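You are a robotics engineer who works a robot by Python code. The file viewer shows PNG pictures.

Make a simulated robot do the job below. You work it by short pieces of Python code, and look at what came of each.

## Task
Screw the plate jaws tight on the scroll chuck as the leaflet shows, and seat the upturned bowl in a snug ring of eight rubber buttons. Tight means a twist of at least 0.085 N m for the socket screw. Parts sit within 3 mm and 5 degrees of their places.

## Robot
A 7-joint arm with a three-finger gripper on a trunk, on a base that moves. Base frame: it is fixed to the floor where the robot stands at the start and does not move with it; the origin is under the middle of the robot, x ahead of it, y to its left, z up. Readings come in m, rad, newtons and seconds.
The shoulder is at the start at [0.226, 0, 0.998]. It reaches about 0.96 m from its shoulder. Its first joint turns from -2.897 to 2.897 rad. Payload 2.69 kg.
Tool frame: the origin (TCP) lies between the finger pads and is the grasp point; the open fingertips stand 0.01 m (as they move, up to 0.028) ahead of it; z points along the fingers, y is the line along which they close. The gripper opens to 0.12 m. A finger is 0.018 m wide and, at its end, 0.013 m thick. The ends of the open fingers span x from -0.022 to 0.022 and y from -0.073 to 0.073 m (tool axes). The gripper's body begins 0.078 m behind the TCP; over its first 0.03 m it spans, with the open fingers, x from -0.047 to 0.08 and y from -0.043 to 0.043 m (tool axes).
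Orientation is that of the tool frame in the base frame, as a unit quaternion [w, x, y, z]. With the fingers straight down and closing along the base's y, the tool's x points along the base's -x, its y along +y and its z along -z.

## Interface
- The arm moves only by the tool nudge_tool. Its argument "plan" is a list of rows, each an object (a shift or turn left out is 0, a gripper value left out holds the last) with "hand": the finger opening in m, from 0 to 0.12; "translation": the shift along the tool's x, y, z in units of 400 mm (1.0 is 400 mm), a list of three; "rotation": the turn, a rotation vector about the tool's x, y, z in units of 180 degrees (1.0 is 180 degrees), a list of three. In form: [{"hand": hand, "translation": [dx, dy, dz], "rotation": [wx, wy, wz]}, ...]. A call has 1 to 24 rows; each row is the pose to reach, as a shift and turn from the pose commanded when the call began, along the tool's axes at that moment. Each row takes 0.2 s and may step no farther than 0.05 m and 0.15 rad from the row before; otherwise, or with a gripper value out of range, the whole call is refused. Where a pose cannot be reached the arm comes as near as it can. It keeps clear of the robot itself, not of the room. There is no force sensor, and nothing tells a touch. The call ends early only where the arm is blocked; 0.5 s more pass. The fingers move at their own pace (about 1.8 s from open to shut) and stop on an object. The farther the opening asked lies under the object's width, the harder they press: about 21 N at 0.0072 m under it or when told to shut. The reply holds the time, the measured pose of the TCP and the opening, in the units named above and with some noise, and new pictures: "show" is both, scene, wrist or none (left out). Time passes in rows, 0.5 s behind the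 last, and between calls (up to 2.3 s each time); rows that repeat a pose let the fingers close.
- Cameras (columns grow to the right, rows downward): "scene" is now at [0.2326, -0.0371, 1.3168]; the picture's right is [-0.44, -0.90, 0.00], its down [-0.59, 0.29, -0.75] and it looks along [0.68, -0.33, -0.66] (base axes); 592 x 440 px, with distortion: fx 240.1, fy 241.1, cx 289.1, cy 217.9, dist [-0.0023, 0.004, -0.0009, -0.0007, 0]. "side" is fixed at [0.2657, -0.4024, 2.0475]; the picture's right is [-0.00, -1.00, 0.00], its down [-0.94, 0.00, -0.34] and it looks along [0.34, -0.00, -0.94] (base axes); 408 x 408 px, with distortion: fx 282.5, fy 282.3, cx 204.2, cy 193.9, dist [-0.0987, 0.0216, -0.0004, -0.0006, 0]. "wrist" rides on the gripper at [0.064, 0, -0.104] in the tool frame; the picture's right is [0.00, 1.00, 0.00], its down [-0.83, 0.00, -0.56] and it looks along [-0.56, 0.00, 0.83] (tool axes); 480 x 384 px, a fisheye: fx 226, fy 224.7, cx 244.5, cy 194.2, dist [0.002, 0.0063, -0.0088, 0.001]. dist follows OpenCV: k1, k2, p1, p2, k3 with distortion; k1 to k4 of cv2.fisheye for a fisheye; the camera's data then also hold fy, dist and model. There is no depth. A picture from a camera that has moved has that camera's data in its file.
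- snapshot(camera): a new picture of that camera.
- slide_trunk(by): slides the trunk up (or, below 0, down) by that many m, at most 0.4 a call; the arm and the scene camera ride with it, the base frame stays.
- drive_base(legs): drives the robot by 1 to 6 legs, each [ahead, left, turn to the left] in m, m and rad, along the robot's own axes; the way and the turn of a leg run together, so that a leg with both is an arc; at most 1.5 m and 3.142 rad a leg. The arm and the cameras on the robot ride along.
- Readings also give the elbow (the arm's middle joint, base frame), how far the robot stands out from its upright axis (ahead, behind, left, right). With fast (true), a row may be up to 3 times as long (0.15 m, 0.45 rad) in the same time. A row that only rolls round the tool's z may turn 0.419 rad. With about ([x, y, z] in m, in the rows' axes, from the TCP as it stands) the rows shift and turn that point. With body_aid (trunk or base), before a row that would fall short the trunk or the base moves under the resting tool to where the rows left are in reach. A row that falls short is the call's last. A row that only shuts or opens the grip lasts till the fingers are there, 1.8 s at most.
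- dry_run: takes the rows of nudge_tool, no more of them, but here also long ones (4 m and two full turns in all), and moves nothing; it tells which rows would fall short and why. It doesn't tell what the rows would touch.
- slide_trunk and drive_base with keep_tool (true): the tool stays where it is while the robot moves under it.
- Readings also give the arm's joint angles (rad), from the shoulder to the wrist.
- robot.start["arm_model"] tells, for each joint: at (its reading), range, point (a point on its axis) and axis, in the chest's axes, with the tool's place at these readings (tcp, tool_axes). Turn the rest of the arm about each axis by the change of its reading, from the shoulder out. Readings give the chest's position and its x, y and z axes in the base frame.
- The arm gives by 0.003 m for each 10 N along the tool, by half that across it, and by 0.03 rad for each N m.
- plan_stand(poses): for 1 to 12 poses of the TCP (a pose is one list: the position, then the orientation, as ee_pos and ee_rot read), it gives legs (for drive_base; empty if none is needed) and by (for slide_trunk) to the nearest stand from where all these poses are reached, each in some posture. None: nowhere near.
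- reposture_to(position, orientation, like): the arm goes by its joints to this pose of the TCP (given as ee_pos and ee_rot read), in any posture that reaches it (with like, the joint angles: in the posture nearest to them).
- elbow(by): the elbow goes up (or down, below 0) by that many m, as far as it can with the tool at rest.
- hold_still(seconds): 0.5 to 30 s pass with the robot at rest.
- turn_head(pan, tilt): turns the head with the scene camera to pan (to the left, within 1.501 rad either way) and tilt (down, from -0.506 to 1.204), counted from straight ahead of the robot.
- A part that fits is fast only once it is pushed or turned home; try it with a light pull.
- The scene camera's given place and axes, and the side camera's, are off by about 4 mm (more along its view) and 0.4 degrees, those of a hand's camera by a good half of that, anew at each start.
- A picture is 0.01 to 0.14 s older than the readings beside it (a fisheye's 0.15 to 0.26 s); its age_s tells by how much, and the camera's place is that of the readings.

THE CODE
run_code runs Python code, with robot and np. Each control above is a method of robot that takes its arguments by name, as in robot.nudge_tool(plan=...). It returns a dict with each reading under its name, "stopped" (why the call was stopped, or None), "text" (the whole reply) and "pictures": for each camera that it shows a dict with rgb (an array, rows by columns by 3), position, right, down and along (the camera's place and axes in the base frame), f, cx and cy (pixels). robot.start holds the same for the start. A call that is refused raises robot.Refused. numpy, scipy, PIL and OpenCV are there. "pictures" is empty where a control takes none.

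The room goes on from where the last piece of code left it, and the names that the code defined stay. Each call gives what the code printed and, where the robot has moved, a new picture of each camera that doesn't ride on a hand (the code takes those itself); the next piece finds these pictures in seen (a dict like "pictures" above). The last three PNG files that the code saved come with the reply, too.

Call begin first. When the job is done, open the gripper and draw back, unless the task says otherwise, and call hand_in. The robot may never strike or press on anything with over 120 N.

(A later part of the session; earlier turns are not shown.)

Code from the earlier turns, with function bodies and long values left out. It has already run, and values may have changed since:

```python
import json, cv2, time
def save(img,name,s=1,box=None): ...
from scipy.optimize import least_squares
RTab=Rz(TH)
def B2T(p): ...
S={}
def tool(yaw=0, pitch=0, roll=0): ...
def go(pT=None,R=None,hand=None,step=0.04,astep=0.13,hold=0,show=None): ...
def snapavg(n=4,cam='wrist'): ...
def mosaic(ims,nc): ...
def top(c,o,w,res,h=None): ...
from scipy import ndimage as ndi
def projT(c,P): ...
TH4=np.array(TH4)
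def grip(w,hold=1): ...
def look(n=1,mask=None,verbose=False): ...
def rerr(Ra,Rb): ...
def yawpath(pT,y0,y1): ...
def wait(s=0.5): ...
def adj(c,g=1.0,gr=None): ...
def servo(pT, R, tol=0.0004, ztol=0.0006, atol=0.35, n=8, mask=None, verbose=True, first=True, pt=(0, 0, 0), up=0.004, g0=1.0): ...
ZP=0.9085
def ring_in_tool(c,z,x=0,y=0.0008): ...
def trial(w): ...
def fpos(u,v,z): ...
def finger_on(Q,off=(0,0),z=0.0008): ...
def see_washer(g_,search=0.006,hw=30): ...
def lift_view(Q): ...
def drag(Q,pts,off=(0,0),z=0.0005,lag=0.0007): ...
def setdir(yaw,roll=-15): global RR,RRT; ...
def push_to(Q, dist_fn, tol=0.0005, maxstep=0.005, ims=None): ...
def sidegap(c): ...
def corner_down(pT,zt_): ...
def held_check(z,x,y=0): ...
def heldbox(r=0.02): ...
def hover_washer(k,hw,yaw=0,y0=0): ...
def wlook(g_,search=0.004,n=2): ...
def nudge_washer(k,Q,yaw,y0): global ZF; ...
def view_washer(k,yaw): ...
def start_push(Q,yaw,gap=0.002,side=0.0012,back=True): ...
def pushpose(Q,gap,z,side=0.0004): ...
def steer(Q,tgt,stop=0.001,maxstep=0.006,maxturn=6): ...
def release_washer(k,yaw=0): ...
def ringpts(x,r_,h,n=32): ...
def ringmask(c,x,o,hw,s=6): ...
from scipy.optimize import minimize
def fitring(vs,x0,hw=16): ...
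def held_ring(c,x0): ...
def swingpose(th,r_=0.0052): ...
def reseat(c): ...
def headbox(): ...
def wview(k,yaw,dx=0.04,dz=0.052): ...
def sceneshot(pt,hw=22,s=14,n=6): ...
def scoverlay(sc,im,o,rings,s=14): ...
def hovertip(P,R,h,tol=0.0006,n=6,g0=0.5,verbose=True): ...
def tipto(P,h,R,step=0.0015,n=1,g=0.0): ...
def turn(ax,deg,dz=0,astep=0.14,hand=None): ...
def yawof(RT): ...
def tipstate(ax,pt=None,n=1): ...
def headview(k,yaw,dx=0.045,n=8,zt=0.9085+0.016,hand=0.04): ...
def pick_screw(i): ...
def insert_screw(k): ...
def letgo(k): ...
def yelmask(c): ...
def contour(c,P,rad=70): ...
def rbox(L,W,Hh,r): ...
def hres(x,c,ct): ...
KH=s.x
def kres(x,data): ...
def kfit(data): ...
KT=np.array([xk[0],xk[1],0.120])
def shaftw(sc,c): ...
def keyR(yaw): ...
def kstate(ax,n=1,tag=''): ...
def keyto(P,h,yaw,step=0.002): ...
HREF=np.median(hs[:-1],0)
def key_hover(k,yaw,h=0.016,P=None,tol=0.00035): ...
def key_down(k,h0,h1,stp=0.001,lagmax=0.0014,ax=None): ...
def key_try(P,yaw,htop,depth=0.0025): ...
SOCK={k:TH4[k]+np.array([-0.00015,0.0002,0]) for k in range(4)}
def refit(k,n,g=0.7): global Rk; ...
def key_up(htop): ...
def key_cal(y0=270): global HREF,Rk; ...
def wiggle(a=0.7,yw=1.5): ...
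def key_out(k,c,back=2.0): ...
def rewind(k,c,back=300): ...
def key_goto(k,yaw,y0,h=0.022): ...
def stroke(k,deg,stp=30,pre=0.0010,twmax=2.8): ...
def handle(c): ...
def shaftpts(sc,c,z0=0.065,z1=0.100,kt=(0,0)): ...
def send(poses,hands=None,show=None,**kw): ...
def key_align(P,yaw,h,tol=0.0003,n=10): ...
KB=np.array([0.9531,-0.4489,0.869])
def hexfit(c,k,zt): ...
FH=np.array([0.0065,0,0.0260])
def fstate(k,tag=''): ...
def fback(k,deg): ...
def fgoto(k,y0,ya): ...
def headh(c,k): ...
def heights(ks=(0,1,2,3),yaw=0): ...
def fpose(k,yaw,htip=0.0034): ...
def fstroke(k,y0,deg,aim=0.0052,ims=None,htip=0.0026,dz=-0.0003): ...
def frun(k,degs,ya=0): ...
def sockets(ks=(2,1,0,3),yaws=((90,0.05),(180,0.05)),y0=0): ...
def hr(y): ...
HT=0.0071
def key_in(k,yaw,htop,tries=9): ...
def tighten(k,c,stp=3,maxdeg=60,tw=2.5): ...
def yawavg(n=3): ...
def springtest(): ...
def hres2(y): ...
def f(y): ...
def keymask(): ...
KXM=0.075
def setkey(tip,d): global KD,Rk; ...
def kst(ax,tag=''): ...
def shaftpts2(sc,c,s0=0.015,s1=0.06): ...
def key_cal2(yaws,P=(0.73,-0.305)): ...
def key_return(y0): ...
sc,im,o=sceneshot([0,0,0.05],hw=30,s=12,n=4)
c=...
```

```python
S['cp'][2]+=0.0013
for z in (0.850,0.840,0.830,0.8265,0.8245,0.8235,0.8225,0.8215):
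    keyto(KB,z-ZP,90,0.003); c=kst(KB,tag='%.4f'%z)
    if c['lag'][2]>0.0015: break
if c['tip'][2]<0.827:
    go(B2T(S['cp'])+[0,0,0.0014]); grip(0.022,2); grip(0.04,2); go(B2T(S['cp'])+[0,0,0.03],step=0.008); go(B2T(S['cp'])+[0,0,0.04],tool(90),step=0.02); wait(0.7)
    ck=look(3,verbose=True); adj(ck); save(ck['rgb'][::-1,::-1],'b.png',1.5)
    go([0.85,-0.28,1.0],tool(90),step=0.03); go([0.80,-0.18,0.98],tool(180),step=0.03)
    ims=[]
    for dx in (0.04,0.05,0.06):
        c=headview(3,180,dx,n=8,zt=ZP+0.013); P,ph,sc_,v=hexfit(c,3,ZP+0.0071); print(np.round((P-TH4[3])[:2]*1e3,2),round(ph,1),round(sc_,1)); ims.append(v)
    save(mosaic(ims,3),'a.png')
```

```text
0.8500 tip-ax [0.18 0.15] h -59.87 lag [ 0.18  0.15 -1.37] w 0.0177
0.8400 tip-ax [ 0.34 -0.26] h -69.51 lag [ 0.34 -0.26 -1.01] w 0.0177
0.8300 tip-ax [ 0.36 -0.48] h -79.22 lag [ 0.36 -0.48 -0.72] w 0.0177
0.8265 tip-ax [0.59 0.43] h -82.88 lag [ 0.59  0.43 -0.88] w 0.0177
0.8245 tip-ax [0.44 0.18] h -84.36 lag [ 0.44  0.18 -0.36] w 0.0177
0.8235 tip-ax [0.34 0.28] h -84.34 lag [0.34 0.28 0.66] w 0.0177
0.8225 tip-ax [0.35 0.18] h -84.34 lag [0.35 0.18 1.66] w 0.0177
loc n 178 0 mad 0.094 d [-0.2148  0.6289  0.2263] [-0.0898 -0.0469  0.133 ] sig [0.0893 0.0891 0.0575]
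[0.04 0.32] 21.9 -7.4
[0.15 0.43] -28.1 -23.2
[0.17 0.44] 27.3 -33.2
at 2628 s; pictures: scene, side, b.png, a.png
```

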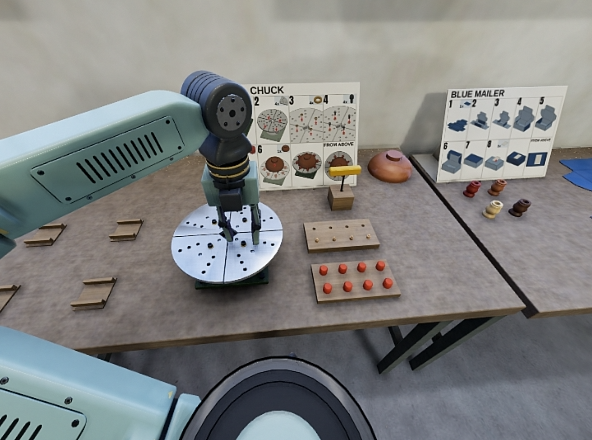

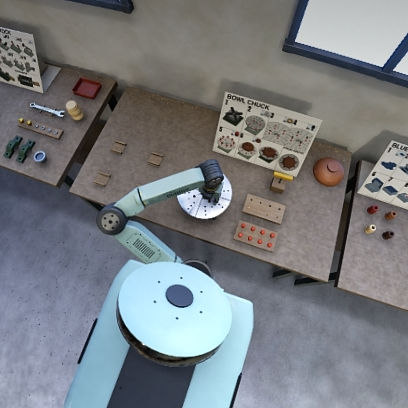

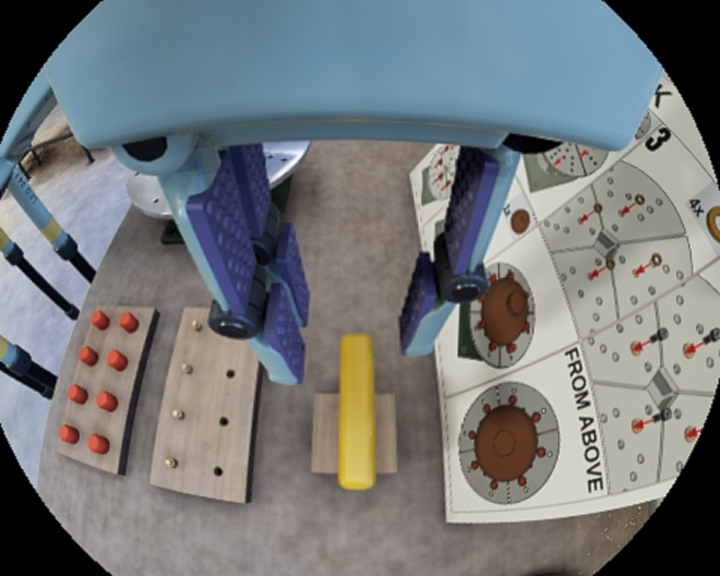

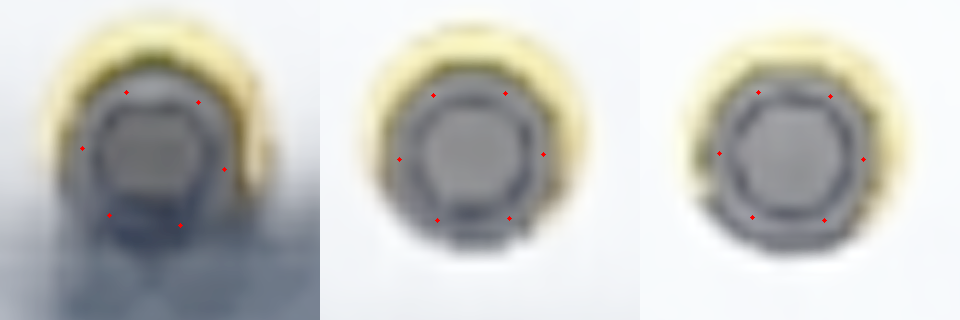

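```python
def phase(k,dxs=(0.055,0.062)):
    out=[]; ims=[]
    for dx in dxs:
        c=headview(k,180,dx,n=8,zt=ZP+0.013); P,ph,sc_,v=hexfit(c,k,ZP+0.0071); out.append((round(ph,1),round(sc_,1))); ims.append(v)
    print('phase',k,out); return ims
def ftest(k,aim,deg,y0=180):
    fgoto(k,y0,180)
    c=servo(fpose(k,y0,0.0024),tool(y0),tol=0.0005,ztol=0.0005,atol=0.6,mask=heldbox(),pt=FH,g0=0.6,n=5,verbose=False,up=0.002)
    grip(0.012,2); grip(aim,2); c=fstate(k,'grip')
    turn(TH4[k],-deg,astep=0.05); c=fstate(k); grip(0.016,2); go(B2T(S['cp'])+[0,0,0.016],step=0.005)
ims=phase(3); ftest(3,0.0082,25); ims+=phase(3); save(mosaic(ims,4),'a.png')
```

```text
phase 3 [(np.float64(12.8), np.float64(-28.0)), (np.float64(11.6), np.float64(-28.8))]
grip yaw -179.8 screw in tool [6.5  0.53] tip h 2.57 w 0.0099 j7 -0.87
 yaw 155.1 screw in tool [6.74 0.32] tip h 2.39 w 0.0097 j7 -0.45
phase 3 [(np.float64(-28.0), np.float64(-27.2)), (np.float64(27.0), np.float64(-26.9))]
at 2651 s; pictures: scene, side, a.png
```

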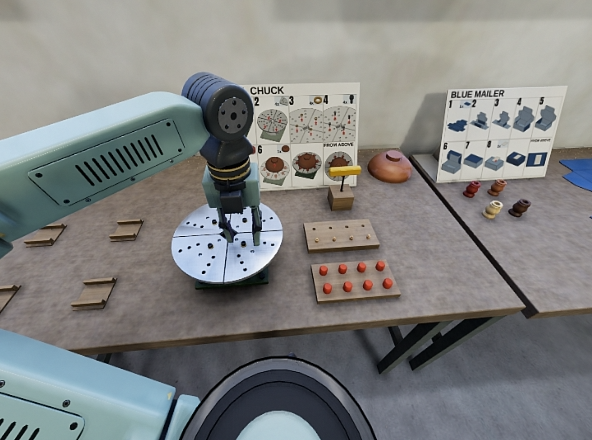

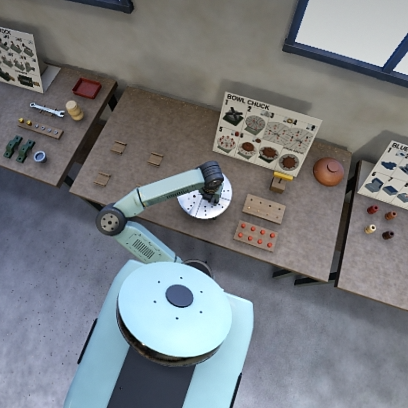

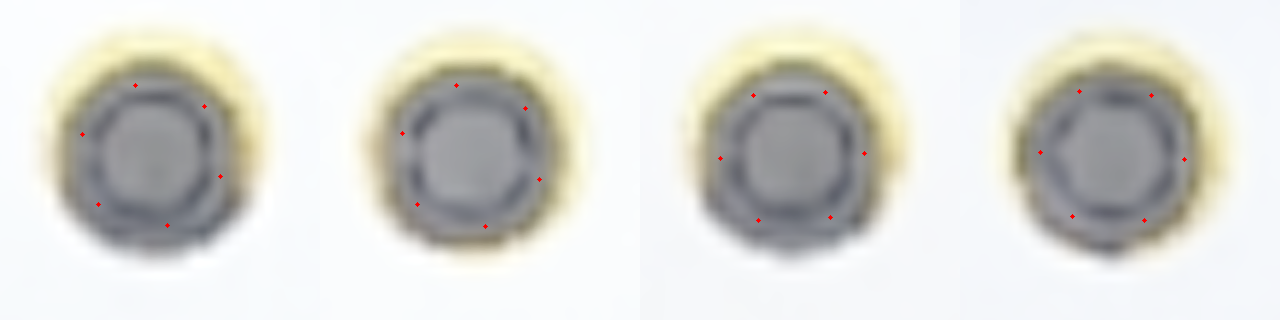

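```python
rng=np.random.default_rng(1)
def phase(k,n=10,yaw=180):
    RT=RTab.T@tool(yaw); P=np.array([TH4[k][0],TH4[k][1],ZP+0.0071]); res=0.00005; acc=[]
    for i in range(n):
        p=TH4[k]-RT@[0.060+rng.uniform(-0.004,0.004),rng.uniform(-0.004,0.004),0]; p[2]=ZP+0.0294+0.0105+rng.uniform(0,0.003)
        go(p,tool(yaw+rng.uniform(-8,8)),hand=0.04,step=0.02); wait(0.5); c=look(2)
        if i==0: adj(c,0.7)
        acc.append(top(c,P,0.016,res).astype(np.float32))
    m=np.mean(acc,0)
    for it in range(2):
        out=[]
        for a in acc:
            W=np.eye(2,3,dtype=np.float32); _,W=cv2.findTransformECC(m[...,2].copy(),a[...,2].copy(),W,cv2.MOTION_TRANSLATION,(3,50,1e-5),None,5)
            out.append(cv2.warpAffine(a,W,a.shape[1::-1],flags=cv2.INTER_LINEAR|cv2.WARP_INVERSE_MAP,borderMode=cv2.BORDER_REPLICATE))
        m=np.mean(out,0)
    an=np.arange(120)*np.pi/60; c0=159.5
    def est(im):
        im=im[...,1]; ring=lambda x,r:ndi.map_coordinates(im,[c0-(x[0]+r*np.cos(an))/res,c0-(x[1]+r*np.sin(an))/res],order=1)
        s=minimize(lambda y:ring(y*1e-3,0.00285).mean()-ring(y*1e-3,0.0021).mean(),[0.1,0.2],method='Nelder-Mead',options=dict(initial_simplex=[[0.1,0.2],[0.3,0.2],[0.1,0.4]])); x=s.x*1e-3
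        z=((ring(x,0.00235)+ring(x,0.0026)-ring(x,0.0031)-ring(x,0.0033))*np.exp(6j*an)).mean(); return np.degrees(np.angle(z))/6,abs(z),x
    ph,am,x=est(m); p1=est(np.mean(out[::2],0))[0]; p2=est(np.mean(out[1::2],0))[0]
    v=np.clip((m-m[120:200,120:200].mean())*3+150,0,255).astype(np.uint8).copy()
    for j in range(6): cv2.circle(v,(int(round(c0-(x[1]+0.0036*np.sin(np.radians(ph)+j*np.pi/3))/res)),int(round(c0-(x[0]+0.0036*np.cos(np.radians(ph)+j*np.pi/3))/res))),2,(255,0,0),-1)
    print('phase',k,'%.1f'%ph,'halves %.1f %.1f'%(p1,p2),'amp %.1f'%am,np.round(x*1e3,2)); return ph,v,x
ph,v1,_=phase(3); ph,v2,_=phase(3)
save(mosaic([v1,v2],2),'a.png')
```

```text
phase 3 23.0 halves 23.5 22.2 amp 2.2 [0.19 0.42]
phase 3 21.7 halves 18.4 26.3 amp 2.0 [0.19 0.42]
at 2674 s; pictures: scene, side, a.png
```

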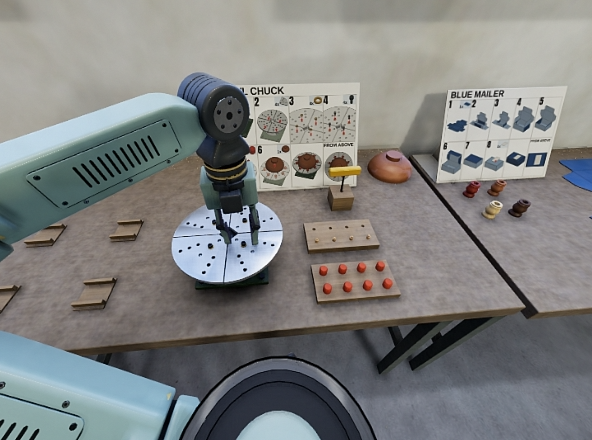

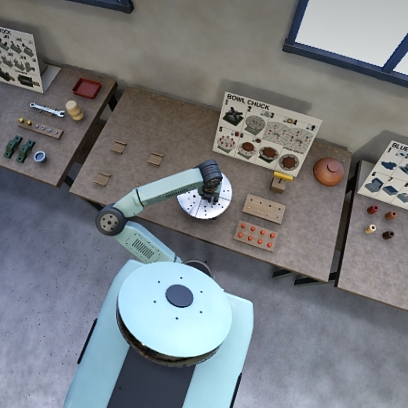

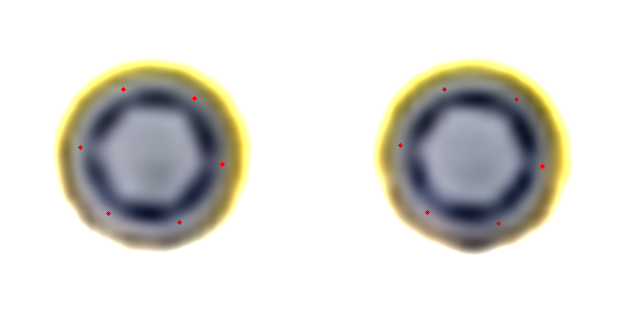

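```python
PHS={3:22.4}; ims=[]
for k in (0,1,2):
    go(B2T(S['cp'])+[0,0,0.01]); ph,v,x=phase(k,12); PHS[k]=ph; SOCK[k]=TH4[k]+[x[0]-0.0002,x[1],0]; ims.append(v)
save(mosaic(ims,3),'a.png')
def key_pick(y0):
    global KXM,HREF
    KXM=0.05
    p0=B2T(S['cp']); go([p0[0],p0[1],1.02],step=0.02,hand=0.07); yawpath([0.86,-0.40,1.02],y0,0); kv=[]
    for P,yaw in (([0.88,-0.45,1.01],0),([0.94,-0.45,1.01],0),([0.95,-0.40,1.01],90),([0.95,-0.48,1.01],90)):
        go(P,tool(yaw),step=0.03); wait(1); c=look(3); adj(c); kv.append(c)
    cts=[contour(c,KH[:3]) for c in kv]
    def hr(y): return np.concatenate([hres(np.r_[y,KH[4:]],c,ct) for c,ct in zip(kv,cts)])
    s=least_squares(hr,KH[:4],x_scale=[1e-3]*3+[0.02],loss='soft_l1',f_scale=0.4,jac=lambda y:np.stack([(hr(y+d)-hr(y-d))/(2*np.abs(d).sum()) for d in np.diag([1e-4]*3+[0.002])],1))
    K2=s.x; print('handle',(K2[:3]-KH[:3])*1e3,np.degrees(K2[3]),np.median(np.abs(s.fun)))
    if np.linalg.norm(K2[:3]-KH[:3])>0.005 or abs(np.degrees(K2[3])-90)>8: raise RuntimeError('key elsewhere')
    KG=np.array([K2[0],K2[1],K2[2]+0.008]); R=tool(np.degrees(K2[3]))
    go([KG[0],KG[1],1.0],R,hand=0.04,step=0.02); grip(0.04,2); wait(0.5); adj(look(2))
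    go(KG+[0,0,0.02],step=0.015); wait(0.5); adj(look(2,mask=keymask()),0.6)
    c=servo(KG,R,tol=0.0005,ztol=0.0008,atol=0.35,mask=keymask(),g0=0.5,n=6,verbose=False)
    for w in (0.024,0.017,0.009): grip(w,2)
    wait(0.5); c=look(3,mask=keymask()); tip=c['TR'].T@(np.array([KB[0],KB[1],0.8242])-c['T']); print(S['w'],tip*1e3); setkey(tip,[tip[0]/0.11,tip[1]/0.11+1e-6,1])
    p=B2T(S['cp']); go(p+[0,0,0.02],step=0.004); go(p+[0,0,0.075],step=0.01); go([0.86,-0.40,1.06],step=0.02); go([0.74,-0.31,1.115],step=0.025)
    dat=key_cal2((-10,80,170)); HREF=np.median([handle(d[0]) for d in dat[1:]],0); print(KT,KD,HREF)
key_pick(180)
```

```text
phase 0 7.8 halves 8.7 6.8 amp 2.4 [ 0.28 -0.02]
phase 1 -29.3 halves -28.4 29.7 amp 3.7 [-0.11 -0.18]
phase 2 -16.8 halves -18.5 -15.9 amp 2.6 [0.13 0.35]
handle [ 1.2888  2.0574 -0.1683] 90.40708073632693 0.3657004274954055
0.0176 [  2.3587   0.9857 119.3345]
d tip [ 0.0279 -0.712 ] d dir [-0.1438 -0.1375] [-1.6757 -0.0066] [(20, np.float64(-0.02), np.float64(0.1)), (20, np.float64(-0.0), np.float64(0.06)), (20, np.float64(-0.01), np.float64(0.08))]
[0.0024 0.0003 0.1193] [0.0189 0.0066 0.9998] [  0.1498   0.0709  44.6725 -42.6474]
at 2762 s; pictures: scene, side, a.png
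```

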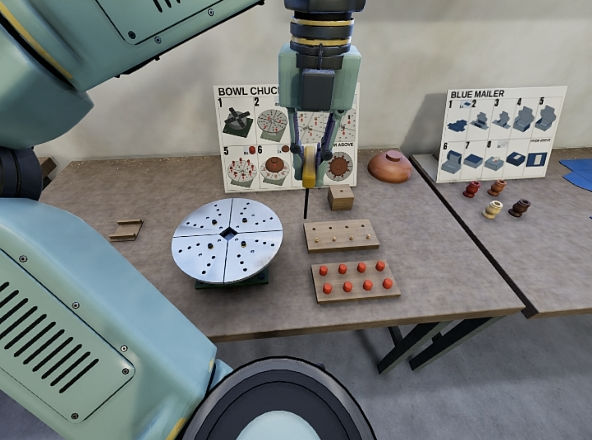

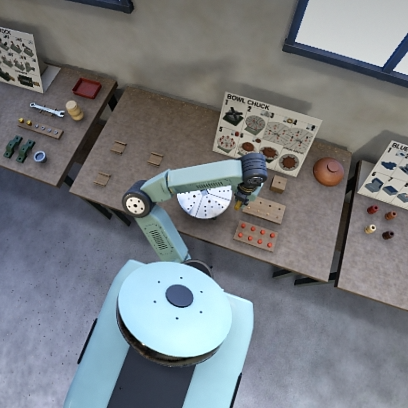

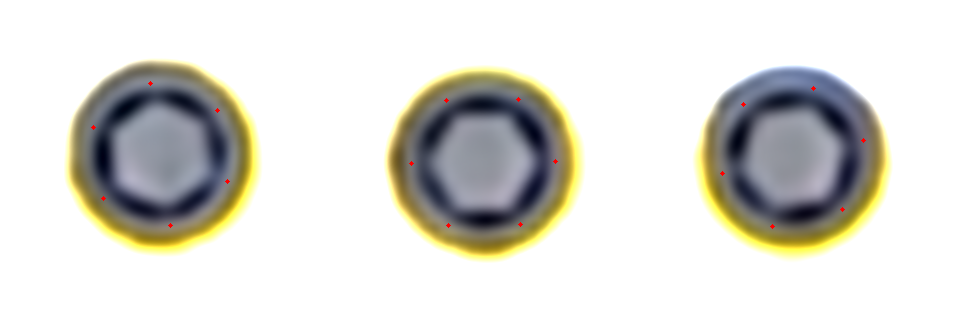

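```python
def kshort(k,tag=''):
    wait(0.5); c=look(2,mask=keymask()); t=c['T']+c['TR']@KT; c['tip']=t; c['lag']=t-B2T(S['cp']+S['cR']@KT); c['hd']=handle(c)-HREF; c['yaw']=yawof(c['TR']); c['rot']=rerr(c['TR'],RTab.T@S['cR'])
    print(tag,'yaw %.1f'%c['yaw'],'h %.2f lag %.2f'%((t[2]-ZP)*1e3,c['lag'][2]*1e3),'rz %.2f'%c['rot'][2],'hd',np.round(c['hd'],2),'w',S['w']); return c
def key_enter(k,yaw,y0):
    key_goto(k,yaw,y0,0.03); keyto(SOCK[k],HT+0.006,yaw,0.008); wait(0.5); adj(look(mask=keymask()),0.5); keyto(SOCK[k],HT+0.0025,yaw,0.004)
    return key_in(k,yaw,HT)
SOCK[3]=TH4[3]+[0,0.0004,0]
c=key_enter(3,232.4,170)
go(B2T(S['cp'])+[0,0,max(c['lag'][2]-0.0005,0)]); grip(0.0162,2); c=kshort(3,'light')
for i in range(25):
    turn(B2T(S['cp']+S['cR']@KT),-3); c=kshort(3,'%3d'%(3*i+3))
    if abs(c['hd'][0])>5 or abs(c['hd'][3])>3: break
```

```text
align 9 e [-0.22  0.59  0.2 ] tilt [-0.09 -0.09 -0.34]
 yaw -127.3 tip-ax [ 0.26 -0.27] h 4.02 lag [ 0.05  0.32 -0.58] rot [ 0.09  0.04 -0.01] hd [-0.27  0.33 -0.2  -0.18] w 0.0176 j7 -1.71
 yaw -127.3 tip-ax [ 0.21 -0.27] h 3.93 lag [-0.01  0.32  0.33] rot [ 0.07  0.01 -0.02] hd [-0.26  0.34 -0.21 -0.12] w 0.0176 j7 -1.71
 yaw -127.3 tip-ax [ 0.23 -0.27] h 3.68 lag [0.01 0.32 1.08] rot [ 0.03  0.   -0.  ] hd [-0.27  0.34 -0.23 -0.19] w 0.0176 j7 -1.71
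light yaw -127.2 h 3.72 lag 0.54 rz 0.01 hd [-0.11  0.36 -0.34 -0.11] w 0.0176
  3 yaw -130.3 h 3.72 lag 0.54 rz -0.02 hd [-0.35  0.48 -0.32 -0.07] w 0.0176
  6 yaw -133.3 h 3.73 lag 0.56 rz 0.00 hd [-0.13  0.37 -0.37 -0.08] w 0.0176
  9 yaw -136.3 h 3.69 lag 0.51 rz 0.00 hd [-0.29  0.43 -0.37  0.01] w 0.0176
 12 yaw -139.2 h 3.75 lag 0.57 rz 0.04 hd [-0.35  0.31 -0.22 -0.07] w 0.0176
 15 yaw -142.3 h 3.74 lag 0.56 rz -0.02 hd [-1.61  0.18 -0.06 -0.14] w 0.0183
 18 yaw -145.3 h 3.78 lag 0.60 rz 0.01 hd [-3.02 -0.19 -0.09 -0.03] w 0.0194
 21 yaw -148.2 h 3.79 lag 0.62 rz 0.03 hd [-4.76 -0.41 -0.34  0.05] w 0.02
 24 yaw -151.5 h 3.94 lag 0.77 rz -0.24 hd [-5.86 -0.58 -0.43 -0.02] w 0.0207
at 2789 s; pictures: scene, side
```

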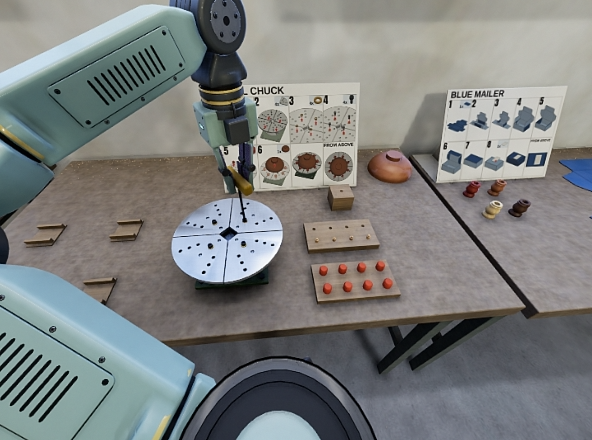

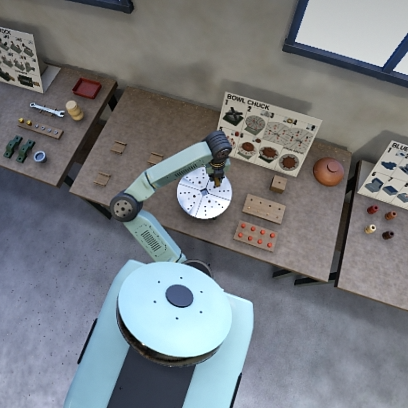

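```python
wait(0.5); y1,h1,T1,c1=yawavg(); print('%.3f'%y1,h1,S['w'],rerr(c1['TR'],RTab.T@S['cR']))
wait(2); y1,h1,T1,c1=yawavg(); print('%.3f'%y1,h1,S['w'],rerr(c1['TR'],RTab.T@S['cR']))
grip(0.0193,1); wait(0.5); y2,h2,T2,c2=yawavg(); print('%.3f'%y2,h2,S['w'],rerr(c2['TR'],RTab.T@S['cR']),(T2-T1)*1e3)
grip(0.0155,1); wait(0.5); y3,h3,T3,c3_=yawavg(); print('%.3f'%y3,h3,S['w'],rerr(c3_['TR'],RTab.T@S['cR']),(T3-T1)*1e3)
```

```text
-151.497 [-5.4936 -0.5923 -0.445  -0.042 ] 0.0203 [-0.0976 -0.3037 -0.2386]
-151.539 [-4.7066 -0.4227 -0.425  -0.064 ] 0.02 [-0.0816 -0.3    -0.2814]
-151.108 [-8.4124 -0.933  -1.2022 -1.0759] 0.0224 [-0.0723 -0.3531  0.1499] [-0.0147 -0.081  -0.8191]
-151.118 [-5.7437 -0.6314 -0.8273 -1.0316] 0.0204 [-0.1532 -0.3602  0.1391] [ 0.1614  0.0245 -0.8264]
at 2794 s; pictures: scene, side
```

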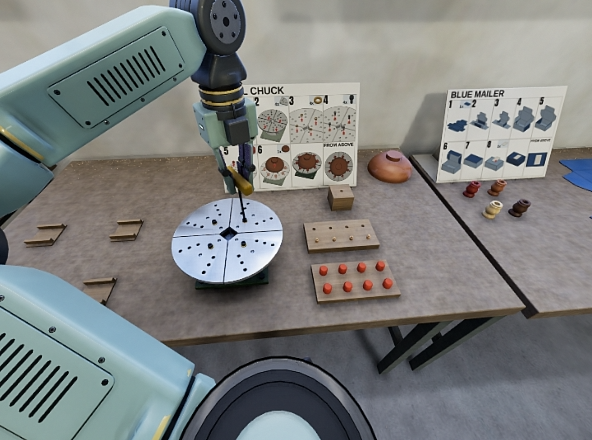

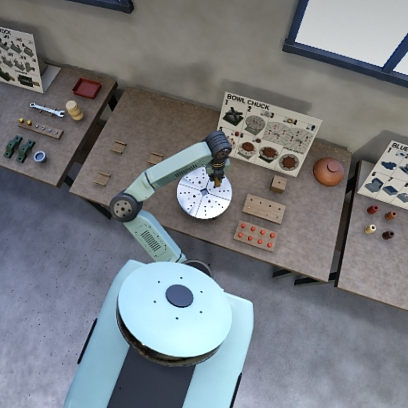

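```python
turn(B2T(S['cp']+S['cR']@KT),-3); c=kshort(3,'more'); wait(2); c=kshort(3,'hold')
def key_leave(k,c):
    # back off into the play, regrip, lift out
    tot=0
    while c['hd'][0]<-0.9 and tot<36:
        turn(B2T(S['cp']+S['cR']@KT),3); tot+=3; c=kshort(k,'back %d'%tot)
    turn(B2T(S['cp']+S['cR']@KT),7); c=kshort(k,'free'); grip(0.009,2); go(B2T(S['cp'])-[0,0,0.001]); c=kshort(k,'regrip')
    tip=c['TR'].T@(np.r_[SOCK[k][:2],ZP+0.0036]-c['T']); print('tip by socket',tip*1e3,'was',KT*1e3)
    new=np.r_[0.5*(tip[:2]+KT[:2]),tip[2]]; setkey(new,KD+np.r_[(new-KT)[:2]/0.11,0])
    for i in range(8):
        go(B2T(S['cp'])+[0,0,0.0013]); c=kshort(k,'out')
        if c['tip'][2]-ZP>HT+0.001: break
        if c['lag'][2]<-0.0025: raise RuntimeError('key binds')
    go(B2T(S['cp'])+[0,0,0.008],step=0.003); return c
c=key_leave(3,c)
```

```text
more yaw -153.7 h 3.09 lag -0.08 rz 0.54 hd [-5.17 -0.56 -0.79 -1.08] w 0.0204
hold yaw -153.8 h 3.07 lag -0.10 rz 0.47 hd [-4.04 -0.32 -0.82 -1.11] w 0.0194
back 3 yaw -151.1 h 3.04 lag -0.14 rz 0.11 hd [-1.81  0.05 -0.77 -1.21] w 0.0184
back 6 yaw -148.5 h 3.00 lag -0.18 rz -0.21 hd [-0.46  0.18 -0.91 -1.24] w 0.0182
free yaw -141.5 h 3.16 lag -0.02 rz -0.28 hd [-0.32  0.33 -0.89 -1.51] w 0.0176
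regrip yaw -141.5 h 3.14 lag 0.96 rz -0.25 hd [-0.47  0.4  -0.89 -1.61] w 0.0176
tip by socket [  1.5819  -0.424  118.8872] was [  2.3867   0.2738 119.3345]
out yaw -141.5 h 3.55 lag -0.39 rz -0.25 hd [-0.43  0.39 -0.89 -1.72] w 0.0176
out yaw -141.5 h 4.02 lag -1.21 rz -0.27 hd [-0.36  0.36 -0.91 -1.7 ] w 0.0176
out yaw -141.5 h 5.15 lag -1.38 rz -0.26 hd [-0.41  0.41 -0.9  -1.63] w 0.0176
out yaw -141.5 h 6.93 lag -0.90 rz -0.28 hd [-0.36  0.39 -0.9  -1.66] w 0.0176
out yaw -141.5 h 8.78 lag -0.36 rz -0.28 hd [-0.37  0.41 -0.9  -1.64] w 0.0176
at 2811 s; pictures: scene, side
```

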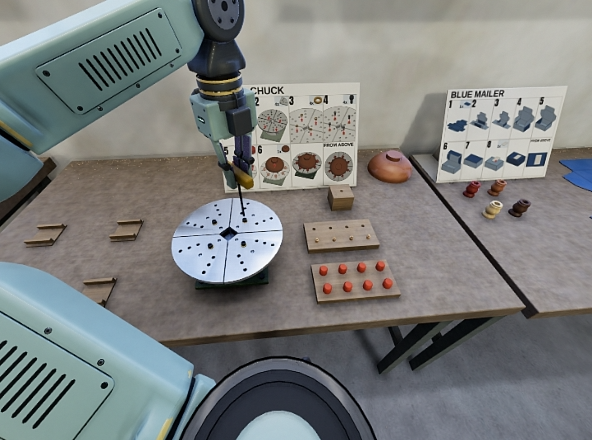

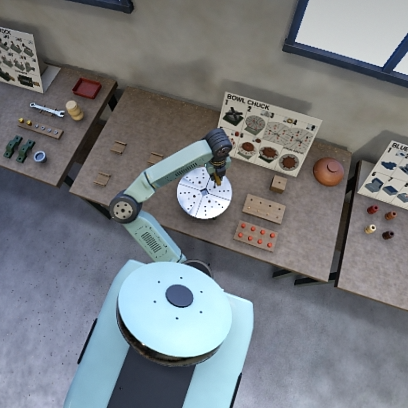

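```python
def key_in(k,yaw,htop,tries=10):
    offs=[(0,0),(0,0),(0.5,0),(-0.5,0),(0,0.5),(0,-0.5),(0.5,0.5),(-0.5,-0.5),(0.5,-0.5),(-0.5,0.5)]
    for j in range(tries):
        c=key_try(SOCK[k]+np.r_[offs[j],0]*1e-3,yaw,htop)
        if c['tip'][2]-ZP<htop-0.0011: break
        key_up(htop)
    else: raise RuntimeError('key did not enter')
    for i in range(4):
        if c['lag'][2]>0.0006 and c['tip'][2]-ZP<htop-0.003: return c
        if c['lag'][2]>0.0025: break
        go(B2T(S['cp'])-[0,0,0.001]); c=kstate(SOCK[k])
    if c['tip'][2]-ZP<htop-0.0025: return c
    raise RuntimeError('no bottom')
def torque_up(k,c,maxdeg=90,tw=5.0):
    go(B2T(S['cp'])+[0,0,max(c['lag'][2]-0.0005,0)]); grip(0.0160,2); c=kshort(k,'light'); tot=0
    while tot<maxdeg:
        turn(B2T(S['cp']+S['cR']@KT),-3); tot+=3; c=kshort(k,'%3d'%tot)
        if abs(c['hd'][3]-0)>5: raise RuntimeError('key shifted')
        if c['hd'][0]<-tw:
            wait(1.5); c=kshort(k,'hold'); return c,True
    return c,False
HREF[2:]=HREF[2:]+c['hd'][2:]
c=key_enter(0,217.8,218.5); c,ok=torque_up(0,c)
```

```text
align 3 e [-0.07 -0.13  0.49] tilt [-0.    0.05 -0.17]
 yaw -142.0 tip-ax [0.59 0.27] h 4.55 lag [ 0.52  0.14 -0.05] rot [ 0.08  0.16 -0.01] hd [-0.01  0.27 -0.02 -0.  ] w 0.0176 j7 -1.33
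 yaw -142.0 tip-ax [0.61 0.15] h 3.45 lag [ 0.55  0.02 -0.15] rot [ 0.01  0.08 -0.01] hd [-0.02  0.25 -0.04 -0.06] w 0.0176 j7 -1.33
 yaw -142.0 tip-ax [0.35 0.17] h 3.31 lag [0.28 0.04 0.71] rot [ 0.  -0.2  0. ] hd [-0.08  0.28 -0.02 -0.02] w 0.0176 j7 -1.33
light yaw -142.6 h 3.37 lag 0.56 rz -0.52 hd [-0.03  0.25 -0.03  0.13] w 0.0176
  3 yaw -145.1 h 3.35 lag 0.54 rz -0.05 hd [-0.03  0.23 -0.03  0.28] w 0.0176
  6 yaw -148.1 h 3.35 lag 0.54 rz -0.05 hd [-0.03  0.2  -0.02  0.41] w 0.0176
  9 yaw -151.1 h 3.29 lag 0.49 rz -0.10 hd [-0.06  0.2  -0.03  0.16] w 0.0176
 12 yaw -154.1 h 3.23 lag 0.42 rz -0.10 hd [-0.25  0.15 -0.03  0.23] w 0.0176
 15 yaw -157.2 h 3.20 lag 0.39 rz -0.12 hd [-0.23  0.14 -0.04  0.41] w 0.0176
 18 yaw -160.2 h 3.13 lag 0.32 rz -0.17 hd [-0.29  0.24 -0.04 -0.16] w 0.0176
 21 yaw -163.2 h 3.13 lag 0.32 rz -0.13 hd [-0.27  0.21 -0.05 -0.11] w 0.0176
 24 yaw -166.2 h 3.09 lag 0.28 rz -0.14 hd [-0.33  0.22 -0.02 -0.17] w 0.0176
 27 yaw -169.1 h 3.00 lag 0.19 rz -0.11 hd [-0.36  0.31 -0.04 -0.46] w 0.0178
 30 yaw -172.1 h 2.99 lag 0.18 rz -0.07 hd [-0.38  0.33 -0.04 -0.45] w 0.0178
 33 yaw -175.1 h 2.99 lag 0.18 rz -0.03 hd [-0.43  0.32 -0.04 -0.51] w 0.0178
 36 yaw -178.1 h 2.97 lag 0.17 rz -0.11 hd [-0.47  0.29 -0.03 -0.48] w 0.0178
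 39 yaw 178.9 h 2.98 lag 0.17 rz -0.07 hd [-0.38  0.25 -0.05 -0.72] w 0.0178
 42 yaw 175.7 h 2.97 lag 0.16 rz -0.25 hd [-0.53  0.12 -0.04 -0.25] w 0.0178
 45 yaw 172.6 h 2.99 lag 0.18 rz -0.38 hd [-0.46  0.07 -0.03 -0.15] w 0.0178
 48 yaw 169.7 h 2.89 lag 0.08 rz -0.25 hd [-0.64  0.13  0.01 -0.41] w 0.0178
 51 yaw 166.8 h 2.91 lag 0.10 rz -0.17 hd [-0.71  0.15  0.01 -0.23] w 0.0178
 54 yaw 163.9 h 2.88 lag 0.07 rz -0.07 hd [-0.75  0.16  0.02 -0.34] w 0.0178
 57 yaw 160.6 h 2.90 lag 0.09 rz -0.32 hd [-0.85  0.15 -0.01 -0.3 ] w 0.0178
 60 yaw 157.6 h 2.87 lag 0.07 rz -0.39 hd [-0.88  0.16  0.01 -0.31] w 0.0178
 63 yaw 154.5 h 2.93 lag 0.12 rz -0.46 hd [-1.47  0.18  0.04 -0.32] w 0.0182
 66 yaw 151.8 h 3.06 lag 0.26 rz -0.21 hd [-1.45  0.12  0.01 -0.39] w 0.0182
 69 yaw 148.8 h 3.13 lag 0.32 rz -0.12 hd [-1.54  0.15  0.02 -0.41] w 0.0182
 72 yaw 145.8 h 3.14 lag 0.33 rz -0.17 hd [-1.56  0.14  0.   -0.36] w 0.0182
 75 yaw 142.9 h 3.13 lag 0.32 rz -0.06 hd [-1.7   0.18 -0.01 -0.41] w 0.0182
 78 yaw 139.8 h 3.05 lag 0.24 rz -0.18 hd [-1.72  0.15  0.   -0.7 ] w 0.0182
 81 yaw 136.7 h 2.94 lag 0.14 rz -0.22 hd [-1.87  0.14  0.01 -0.42] w 0.0182
 84 yaw 133.8 h 2.99 lag 0.18 rz -0.18 hd [-2.47 -0.05  0.07 -0.34] w 0.0189
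 87 yaw 130.7 h 2.91 lag 0.11 rz -0.24 hd [-2.55 -0.07  0.06 -0.37] w 0.0189
 90 yaw 127.7 h 2.90 lag 0.09 rz -0.24 hd [-2.56 -0.08  0.05 -0.34] w 0.0189
at 2853 s; pictures: scene, side
```

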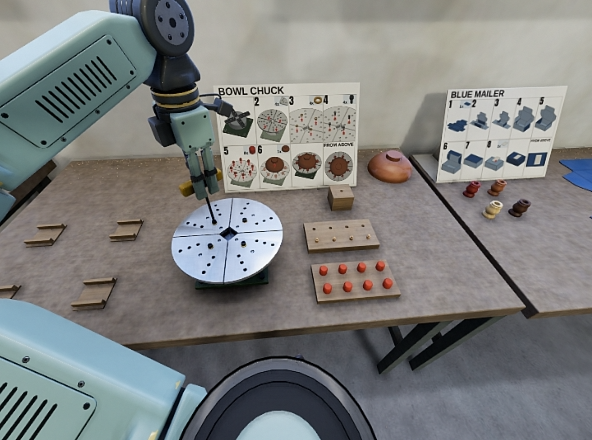

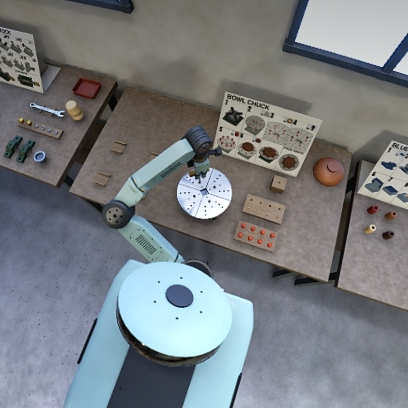

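```python
def torque_more(k,stp=4,maxdeg=60,tw=4.0):
    tot=0
    while tot<maxdeg:
        turn(B2T(S['cp']+S['cR']@KT),-stp); tot+=stp; c=kshort(k,'%3d'%tot)
        if abs(c['hd'][3])>5: raise RuntimeError('key shifted')
        if c['hd'][0]<-tw:
            wait(1.5); c=kshort(k,'hold'); return c,True
    return c,False
c,ok=torque_more(0)
if ok: c=key_leave(0,c)
```

```text
4 yaw 123.9 h 2.85 lag 0.04 rz -0.09 hd [-2.68 -0.09  0.06 -0.35] w 0.0189
  8 yaw 119.7 h 2.84 lag 0.04 rz -0.30 hd [-2.87 -0.2   0.09 -0.55] w 0.0192
 12 yaw 115.9 h 2.88 lag 0.07 rz -0.09 hd [-2.83 -0.29  0.11 -0.45] w 0.0192
 16 yaw 111.7 h 2.88 lag 0.07 rz -0.29 hd [-3.06 -0.32  0.07 -0.44] w 0.0192
 20 yaw 107.8 h 2.90 lag 0.09 rz -0.15 hd [-3.2  -0.31  0.08 -0.35] w 0.0192
 24 yaw 103.6 h 2.96 lag 0.15 rz -0.35 hd [-3.51 -0.35  0.14 -0.39] w 0.0194
 28 yaw 99.7 h 2.95 lag 0.15 rz -0.24 hd [-3.76 -0.45  0.14 -0.47] w 0.0194
 32 yaw 95.7 h 2.96 lag 0.15 rz -0.29 hd [-3.89 -0.43  0.15 -0.5 ] w 0.0194
 36 yaw 91.6 h 3.22 lag 0.41 rz -0.38 hd [-3.83 -0.49  0.2  -0.55] w 0.0194
 40 yaw 87.9 h 3.24 lag 0.44 rz -0.09 hd [-3.8  -0.44  0.24 -0.53] w 0.0194
 44 yaw 83.7 h 3.33 lag 0.53 rz -0.30 hd [-3.8  -0.52  0.22 -0.55] w 0.0194
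 48 yaw 79.7 h 3.32 lag 0.51 rz -0.30 hd [-3.91 -0.5   0.36 -0.52] w 0.0194
 52 yaw 75.8 h 3.36 lag 0.55 rz -0.21 hd [-3.93 -0.51  0.41 -0.31] w 0.0194
 56 yaw 71.6 h 3.38 lag 0.57 rz -0.33 hd [-4.   -0.51  0.27 -0.21] w 0.0194
hold yaw 71.6 h 3.43 lag 0.62 rz -0.32 hd [-3.67 -0.48  0.29 -0.36] w 0.0194
back 3 yaw 74.5 h 3.42 lag 0.61 rz -0.47 hd [-1.26 -0.05  0.44 -0.15] w 0.0183
back 6 yaw 77.4 h 3.38 lag 0.57 rz -0.57 hd [-0.34 -0.    0.48 -0.45] w 0.0179
free yaw 84.8 h 3.38 lag 0.57 rz -0.18 hd [-0.46  0.06  0.46 -0.47] w 0.0177
regrip yaw 84.8 h 3.12 lag 1.31 rz -0.20 hd [-0.46  0.06  0.44 -0.52] w 0.0177
tip by socket [  0.4869   0.2301 118.4275] was [  1.9843  -0.0751 118.8872]
out yaw 84.8 h 3.58 lag 0.01 rz -0.18 hd [-0.44  0.07  0.41 -0.51] w 0.0177
out yaw 84.8 h 3.64 lag -1.24 rz -0.17 hd [-0.4   0.06  0.43 -0.57] w 0.0177
out yaw 84.8 h 5.54 lag -0.64 rz -0.18 hd [-0.42  0.08  0.46 -0.48] w 0.0177
out yaw 84.8 h 7.46 lag -0.01 rz -0.21 hd [-0.42  0.08  0.44 -0.54] w 0.0177
out yaw 84.8 h 9.10 lag 0.33 rz -0.20 hd [-0.38  0.07  0.44 -0.56] w 0.0177
at 2881 s; pictures: scene, side
```

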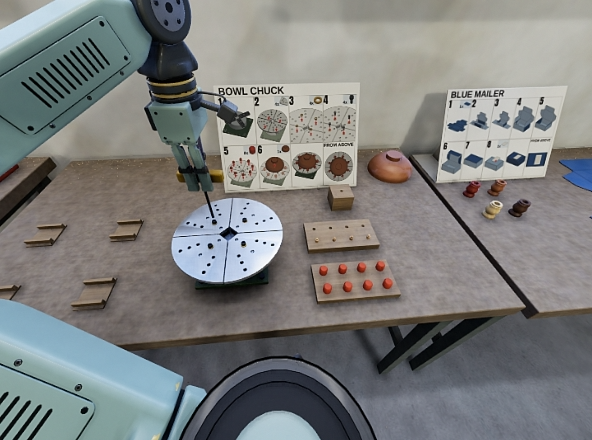

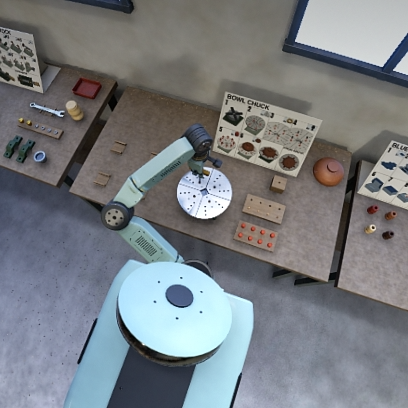

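```python
def recal(y0):
    global HREF
    t=B2T(S['cp']+S['cR']@KT); keyto(t,0.06,y0,0.02); dat=key_cal2((-10,80,170) if y0<80 else (170,80,-10)); HREF=np.median([handle(d[0]) for d in dat],0); print(KT*1e3,KD,HREF); return 170 if y0<80 else -10
def torque_up(k,c,maxdeg=170,tw=3.3):
    go(B2T(S['cp'])+[0,0,max(c['lag'][2]-0.0006,0)]); grip(0.0160,2); c=kshort(k,'light'); tot=0; tw0=c['hd'][0]
    while tot<maxdeg:
        stp=8 if c['hd'][0]-tw0>-1.0 and tot<56 and tot>=24 else 6
        turn(B2T(S['cp']+S['cR']@KT),-stp,astep=0.06); tot+=stp; c=kshort(k,'%3d'%tot)
        if abs(c['hd'][3]-0)>5: raise RuntimeError('key shifted')
        if c['hd'][0]-tw0<-tw:
            wait(1.5); c=kshort(k,'hold'); return c,True
    return c,False
y=recal(79)
c=key_enter(1,240.7,y); c,ok=torque_up(1,c)
if ok: c=key_leave(1,c)
```

```text
d tip [-0.6303 -0.2148] d dir [-0.4434 -0.127 ] [-1.5934 -0.0063] [(20, np.float64(-0.01), np.float64(0.09)), (19, np.float64(0.0), np.float64(0.09)), (19, np.float64(-0.01), np.float64(0.1))]
[  0.6053  -0.1373 118.4275] [0.0007 0.0026 1.    ] [  0.0046   0.1421  44.3291 -44.5581]
 align 4 e [-0.25 -0.03 -0.2 ] tilt [-0.07  0.08  0.13]
 yaw -119.4 tip-ax [0.35 0.4 ] h 4.29 lag [ 0.1   0.37 -0.31] rot [0.1  0.11 0.01] hd [ 0.05  0.21 -0.16 -0.17] w 0.0177 j7 -1.78
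 yaw -119.4 tip-ax [0.35 0.39] h 3.50 lag [ 0.1   0.36 -0.1 ] rot [0.07 0.03 0.01] hd [ 0.03  0.23 -0.16 -0.17] w 0.0177 j7 -1.78
 yaw -119.4 tip-ax [0.42 0.36] h 3.55 lag [0.16 0.34 0.95] rot [0.07 0.05 0.01] hd [ 0.06  0.23 -0.14 -0.18] w 0.0177 j7 -1.78
light yaw -119.4 h 3.53 lag 0.58 rz 0.01 hd [ 0.19  0.19 -0.16 -0.06] w 0.0177
  6 yaw -125.3 h 3.61 lag 0.66 rz 0.17 hd [ 0.09  0.3  -0.12 -0.22] w 0.0177
 12 yaw -131.3 h 3.55 lag 0.60 rz 0.16 hd [-0.06  0.39 -0.11 -0.18] w 0.0177
 18 yaw -137.3 h 3.57 lag 0.62 rz 0.10 hd [-0.43  0.22 -0.13 -0.15] w 0.0179
 24 yaw -143.6 h 3.56 lag 0.61 rz -0.18 hd [-0.44  0.12 -0.15 -0.03] w 0.0179
 32 yaw -151.4 h 3.51 lag 0.56 rz 0.01 hd [-0.85  0.03 -0.1  -0.32] w 0.0179
 38 yaw -157.7 h 3.43 lag 0.48 rz -0.27 hd [-1.04  0.05 -0.14 -0.23] w 0.0179
 44 yaw -163.5 h 3.43 lag 0.47 rz -0.03 hd [-0.99 -0.06 -0.13 -0.23] w 0.0184
 50 yaw -169.6 h 3.41 lag 0.46 rz -0.16 hd [-1.22 -0.05 -0.12 -0.24] w 0.0184
 56 yaw -175.4 h 3.44 lag 0.49 rz 0.00 hd [-1.36 -0.14 -0.09 -0.12] w 0.0184
 62 yaw 178.5 h 3.47 lag 0.52 rz -0.06 hd [-1.72 -0.21 -0.12 -0.63] w 0.0188
 68 yaw 172.5 h 3.67 lag 0.72 rz -0.06 hd [-2.3  -0.16 -0.1  -0.05] w 0.0188
 74 yaw 166.5 h 3.70 lag 0.74 rz -0.09 hd [-2.46 -0.41 -0.12 -0.08] w 0.0191
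 80 yaw 160.7 h 3.72 lag 0.77 rz 0.10 hd [-2.79 -0.4  -0.12 -0.15] w 0.0191
 86 yaw 154.6 h 3.68 lag 0.73 rz 0.01 hd [-3.09 -0.42 -0.13 -0.04] w 0.0195
 92 yaw 148.3 h 3.67 lag 0.71 rz -0.31 hd [-3.65 -0.5  -0.14 -0.05] w 0.0195
hold yaw 148.3 h 3.52 lag 0.57 rz -0.29 hd [-3.27 -0.47 -0.15 -0.11] w 0.0195
back 3 yaw 151.4 h 3.38 lag 0.43 rz -0.17 hd [-0.6  -0.02 -0.22 -0.27] w 0.018
free yaw 158.5 h 3.58 lag 0.63 rz -0.07 hd [-0.18  0.02 -0.25 -0.34] w 0.0175
regrip yaw 158.5 h 3.33 lag 1.38 rz -0.08 hd [-0.14 -0.   -0.27 -0.37] w 0.0175
tip by socket [ -0.3324   0.4768 118.1578] was [  0.6053  -0.1373 118.4275]
out yaw 158.5 h 3.64 lag 0.12 rz -0.08 hd [-0.12 -0.   -0.28 -0.38] w 0.0175
out yaw 158.5 h 3.74 lag -1.08 rz -0.09 hd [-0.1   0.   -0.28 -0.34] w 0.0175
out yaw 158.5 h 6.88 lag 0.76 rz -0.10 hd [-0.1   0.   -0.27 -0.35] w 0.0175
out yaw 158.5 h 7.61 lag 0.19 rz -0.10 hd [-0.09  0.01 -0.26 -0.36] w 0.0175
out yaw 158.5 h 8.43 lag -0.29 rz -0.10 hd [-0.04 -0.   -0.28 -0.37] w 0.0175
at 2937 s; pictures: scene, side
```

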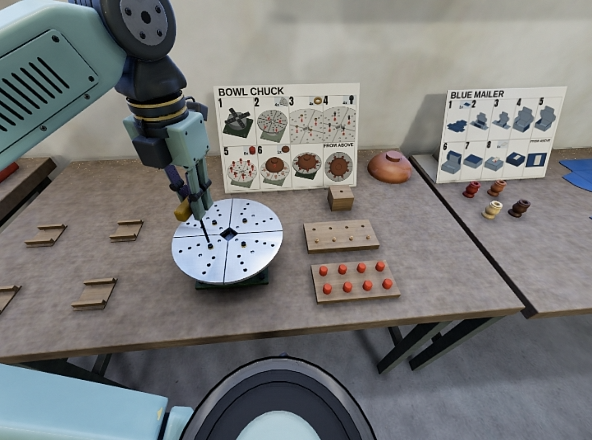

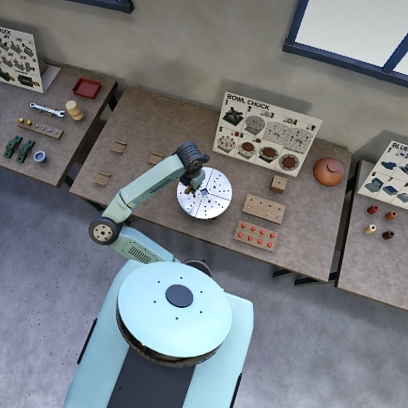

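```python
y=recal(158)
c=key_enter(2,253.2-60,y); c,ok=torque_up(2,c,maxdeg=130,tw=3.4)
if ok: c=key_leave(2,c)
```

```text
d tip [ 0.2135 -0.4829] d dir [ 0.4976 -0.1741] [-1.618  -0.0065] [(20, np.float64(-0.01), np.float64(0.07)), (19, np.float64(-0.0), np.float64(0.08)), (20, np.float64(-0.01), np.float64(0.08))]
[  0.35    -0.3131 118.1578] [0.0052 0.0023 1.    ] [  0.0095   0.1559  44.3036 -44.8736]
 align 5 e [-0.06  0.06  0.42] tilt [ 0.09 -0.03  0.06]
 yaw -166.9 tip-ax [0.31 0.2 ] h 4.57 lag [ 0.25  0.26 -0.03] rot [ 0.03 -0.22 -0.  ] hd [ 0.13  0.05 -0.19  0.01] w 0.0175 j7 -1.14
 yaw -166.9 tip-ax [0.31 0.19] h 3.53 lag [ 0.25  0.25 -0.07] rot [ 0.03 -0.15 -0.  ] hd [ 0.12  0.06 -0.19  0.04] w 0.0175 j7 -1.14
 yaw -166.9 tip-ax [0.25 0.21] h 3.52 lag [0.19 0.27 0.92] rot [ 0.02 -0.3  -0.01] hd [ 0.13  0.06 -0.2   0.04] w 0.0175 j7 -1.14
light yaw -166.9 h 3.63 lag 0.72 rz 0.00 hd [ 0.14  0.08 -0.18  0.06] w 0.0175
  6 yaw -172.9 h 3.53 lag 0.62 rz -0.04 hd [ 0.11  0.1  -0.19  0.13] w 0.0175
 12 yaw -178.7 h 3.63 lag 0.72 rz 0.18 hd [ 0.01  0.09 -0.27  0.23] w 0.0175
 18 yaw 175.0 h 4.03 lag 1.11 rz -0.09 hd [ 0.07 -0.07 -0.29 -0.08] w 0.0175
 24 yaw 169.2 h 3.93 lag 1.02 rz 0.07 hd [-0.32  0.13 -0.32 -0.45] w 0.0179
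 32 yaw 161.3 h 3.73 lag 0.82 rz 0.15 hd [-0.7   0.2  -0.31 -0.  ] w 0.0179
 40 yaw 153.2 h 3.63 lag 0.71 rz 0.07 hd [-0.62  0.07 -0.28  0.02] w 0.0179
 48 yaw 145.2 h 3.57 lag 0.65 rz 0.10 hd [-0.73 -0.05 -0.25  0.05] w 0.0179
 56 yaw 136.9 h 3.41 lag 0.49 rz -0.19 hd [-1.14 -0.17 -0.25  0.04] w 0.0183
 62 yaw 131.2 h 3.39 lag 0.47 rz 0.10 hd [-1.39 -0.09 -0.11 -0.03] w 0.0183
 68 yaw 125.2 h 3.32 lag 0.41 rz 0.09 hd [-1.6  -0.1  -0.08 -0.1 ] w 0.0183
 74 yaw 118.9 h 3.27 lag 0.35 rz -0.19 hd [-1.98 -0.08 -0.07 -0.17] w 0.019
 80 yaw 113.0 h 3.27 lag 0.35 rz -0.12 hd [-2.33 -0.22 -0.09 -0.14] w 0.019
 86 yaw 107.2 h 3.21 lag 0.30 rz 0.09 hd [-2.67 -0.33 -0.08 -0.22] w 0.0192
 92 yaw 101.0 h 3.23 lag 0.31 rz -0.09 hd [-3.22 -0.35 -0.05 -0.11] w 0.0192
 98 yaw 95.2 h 3.17 lag 0.25 rz 0.10 hd [-3.4  -0.43 -0.13 -0.13] w 0.0197
hold yaw 95.0 h 3.14 lag 0.23 rz -0.15 hd [-3.24 -0.45 -0.09 -0.15] w 0.019
back 3 yaw 98.0 h 3.07 lag 0.15 rz -0.14 hd [-0.67  0.04 -0.45 -0.38] w 0.0181
free yaw 105.1 h 3.21 lag 0.29 rz -0.08 hd [-0.21  0.09 -0.48 -0.66] w 0.0177
regrip yaw 105.1 h 3.16 lag 1.25 rz -0.09 hd [-0.15  0.04 -0.5  -0.72] w 0.0177
tip by socket [  0.0447   0.1453 117.7209] was [  0.35    -0.3131 118.1578]
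out yaw 105.0 h 3.58 lag -0.07 rz -0.09 hd [-0.16  0.05 -0.49 -0.72] w 0.0177
out yaw 105.0 h 3.99 lag -0.96 rz -0.09 hd [-0.16  0.06 -0.5  -0.69] w 0.0177
out yaw 105.0 h 5.36 lag -0.89 rz -0.10 hd [-0.11  0.04 -0.5  -0.65] w 0.0177
out yaw 105.0 h 7.32 lag -0.23 rz -0.10 hd [-0.14  0.02 -0.45 -0.72] w 0.0177
out yaw 105.0 h 8.36 lag -0.50 rz -0.11 hd [-0.12  0.04 -0.46 -0.68] w 0.0177
at 2999 s; pictures: scene, side
```

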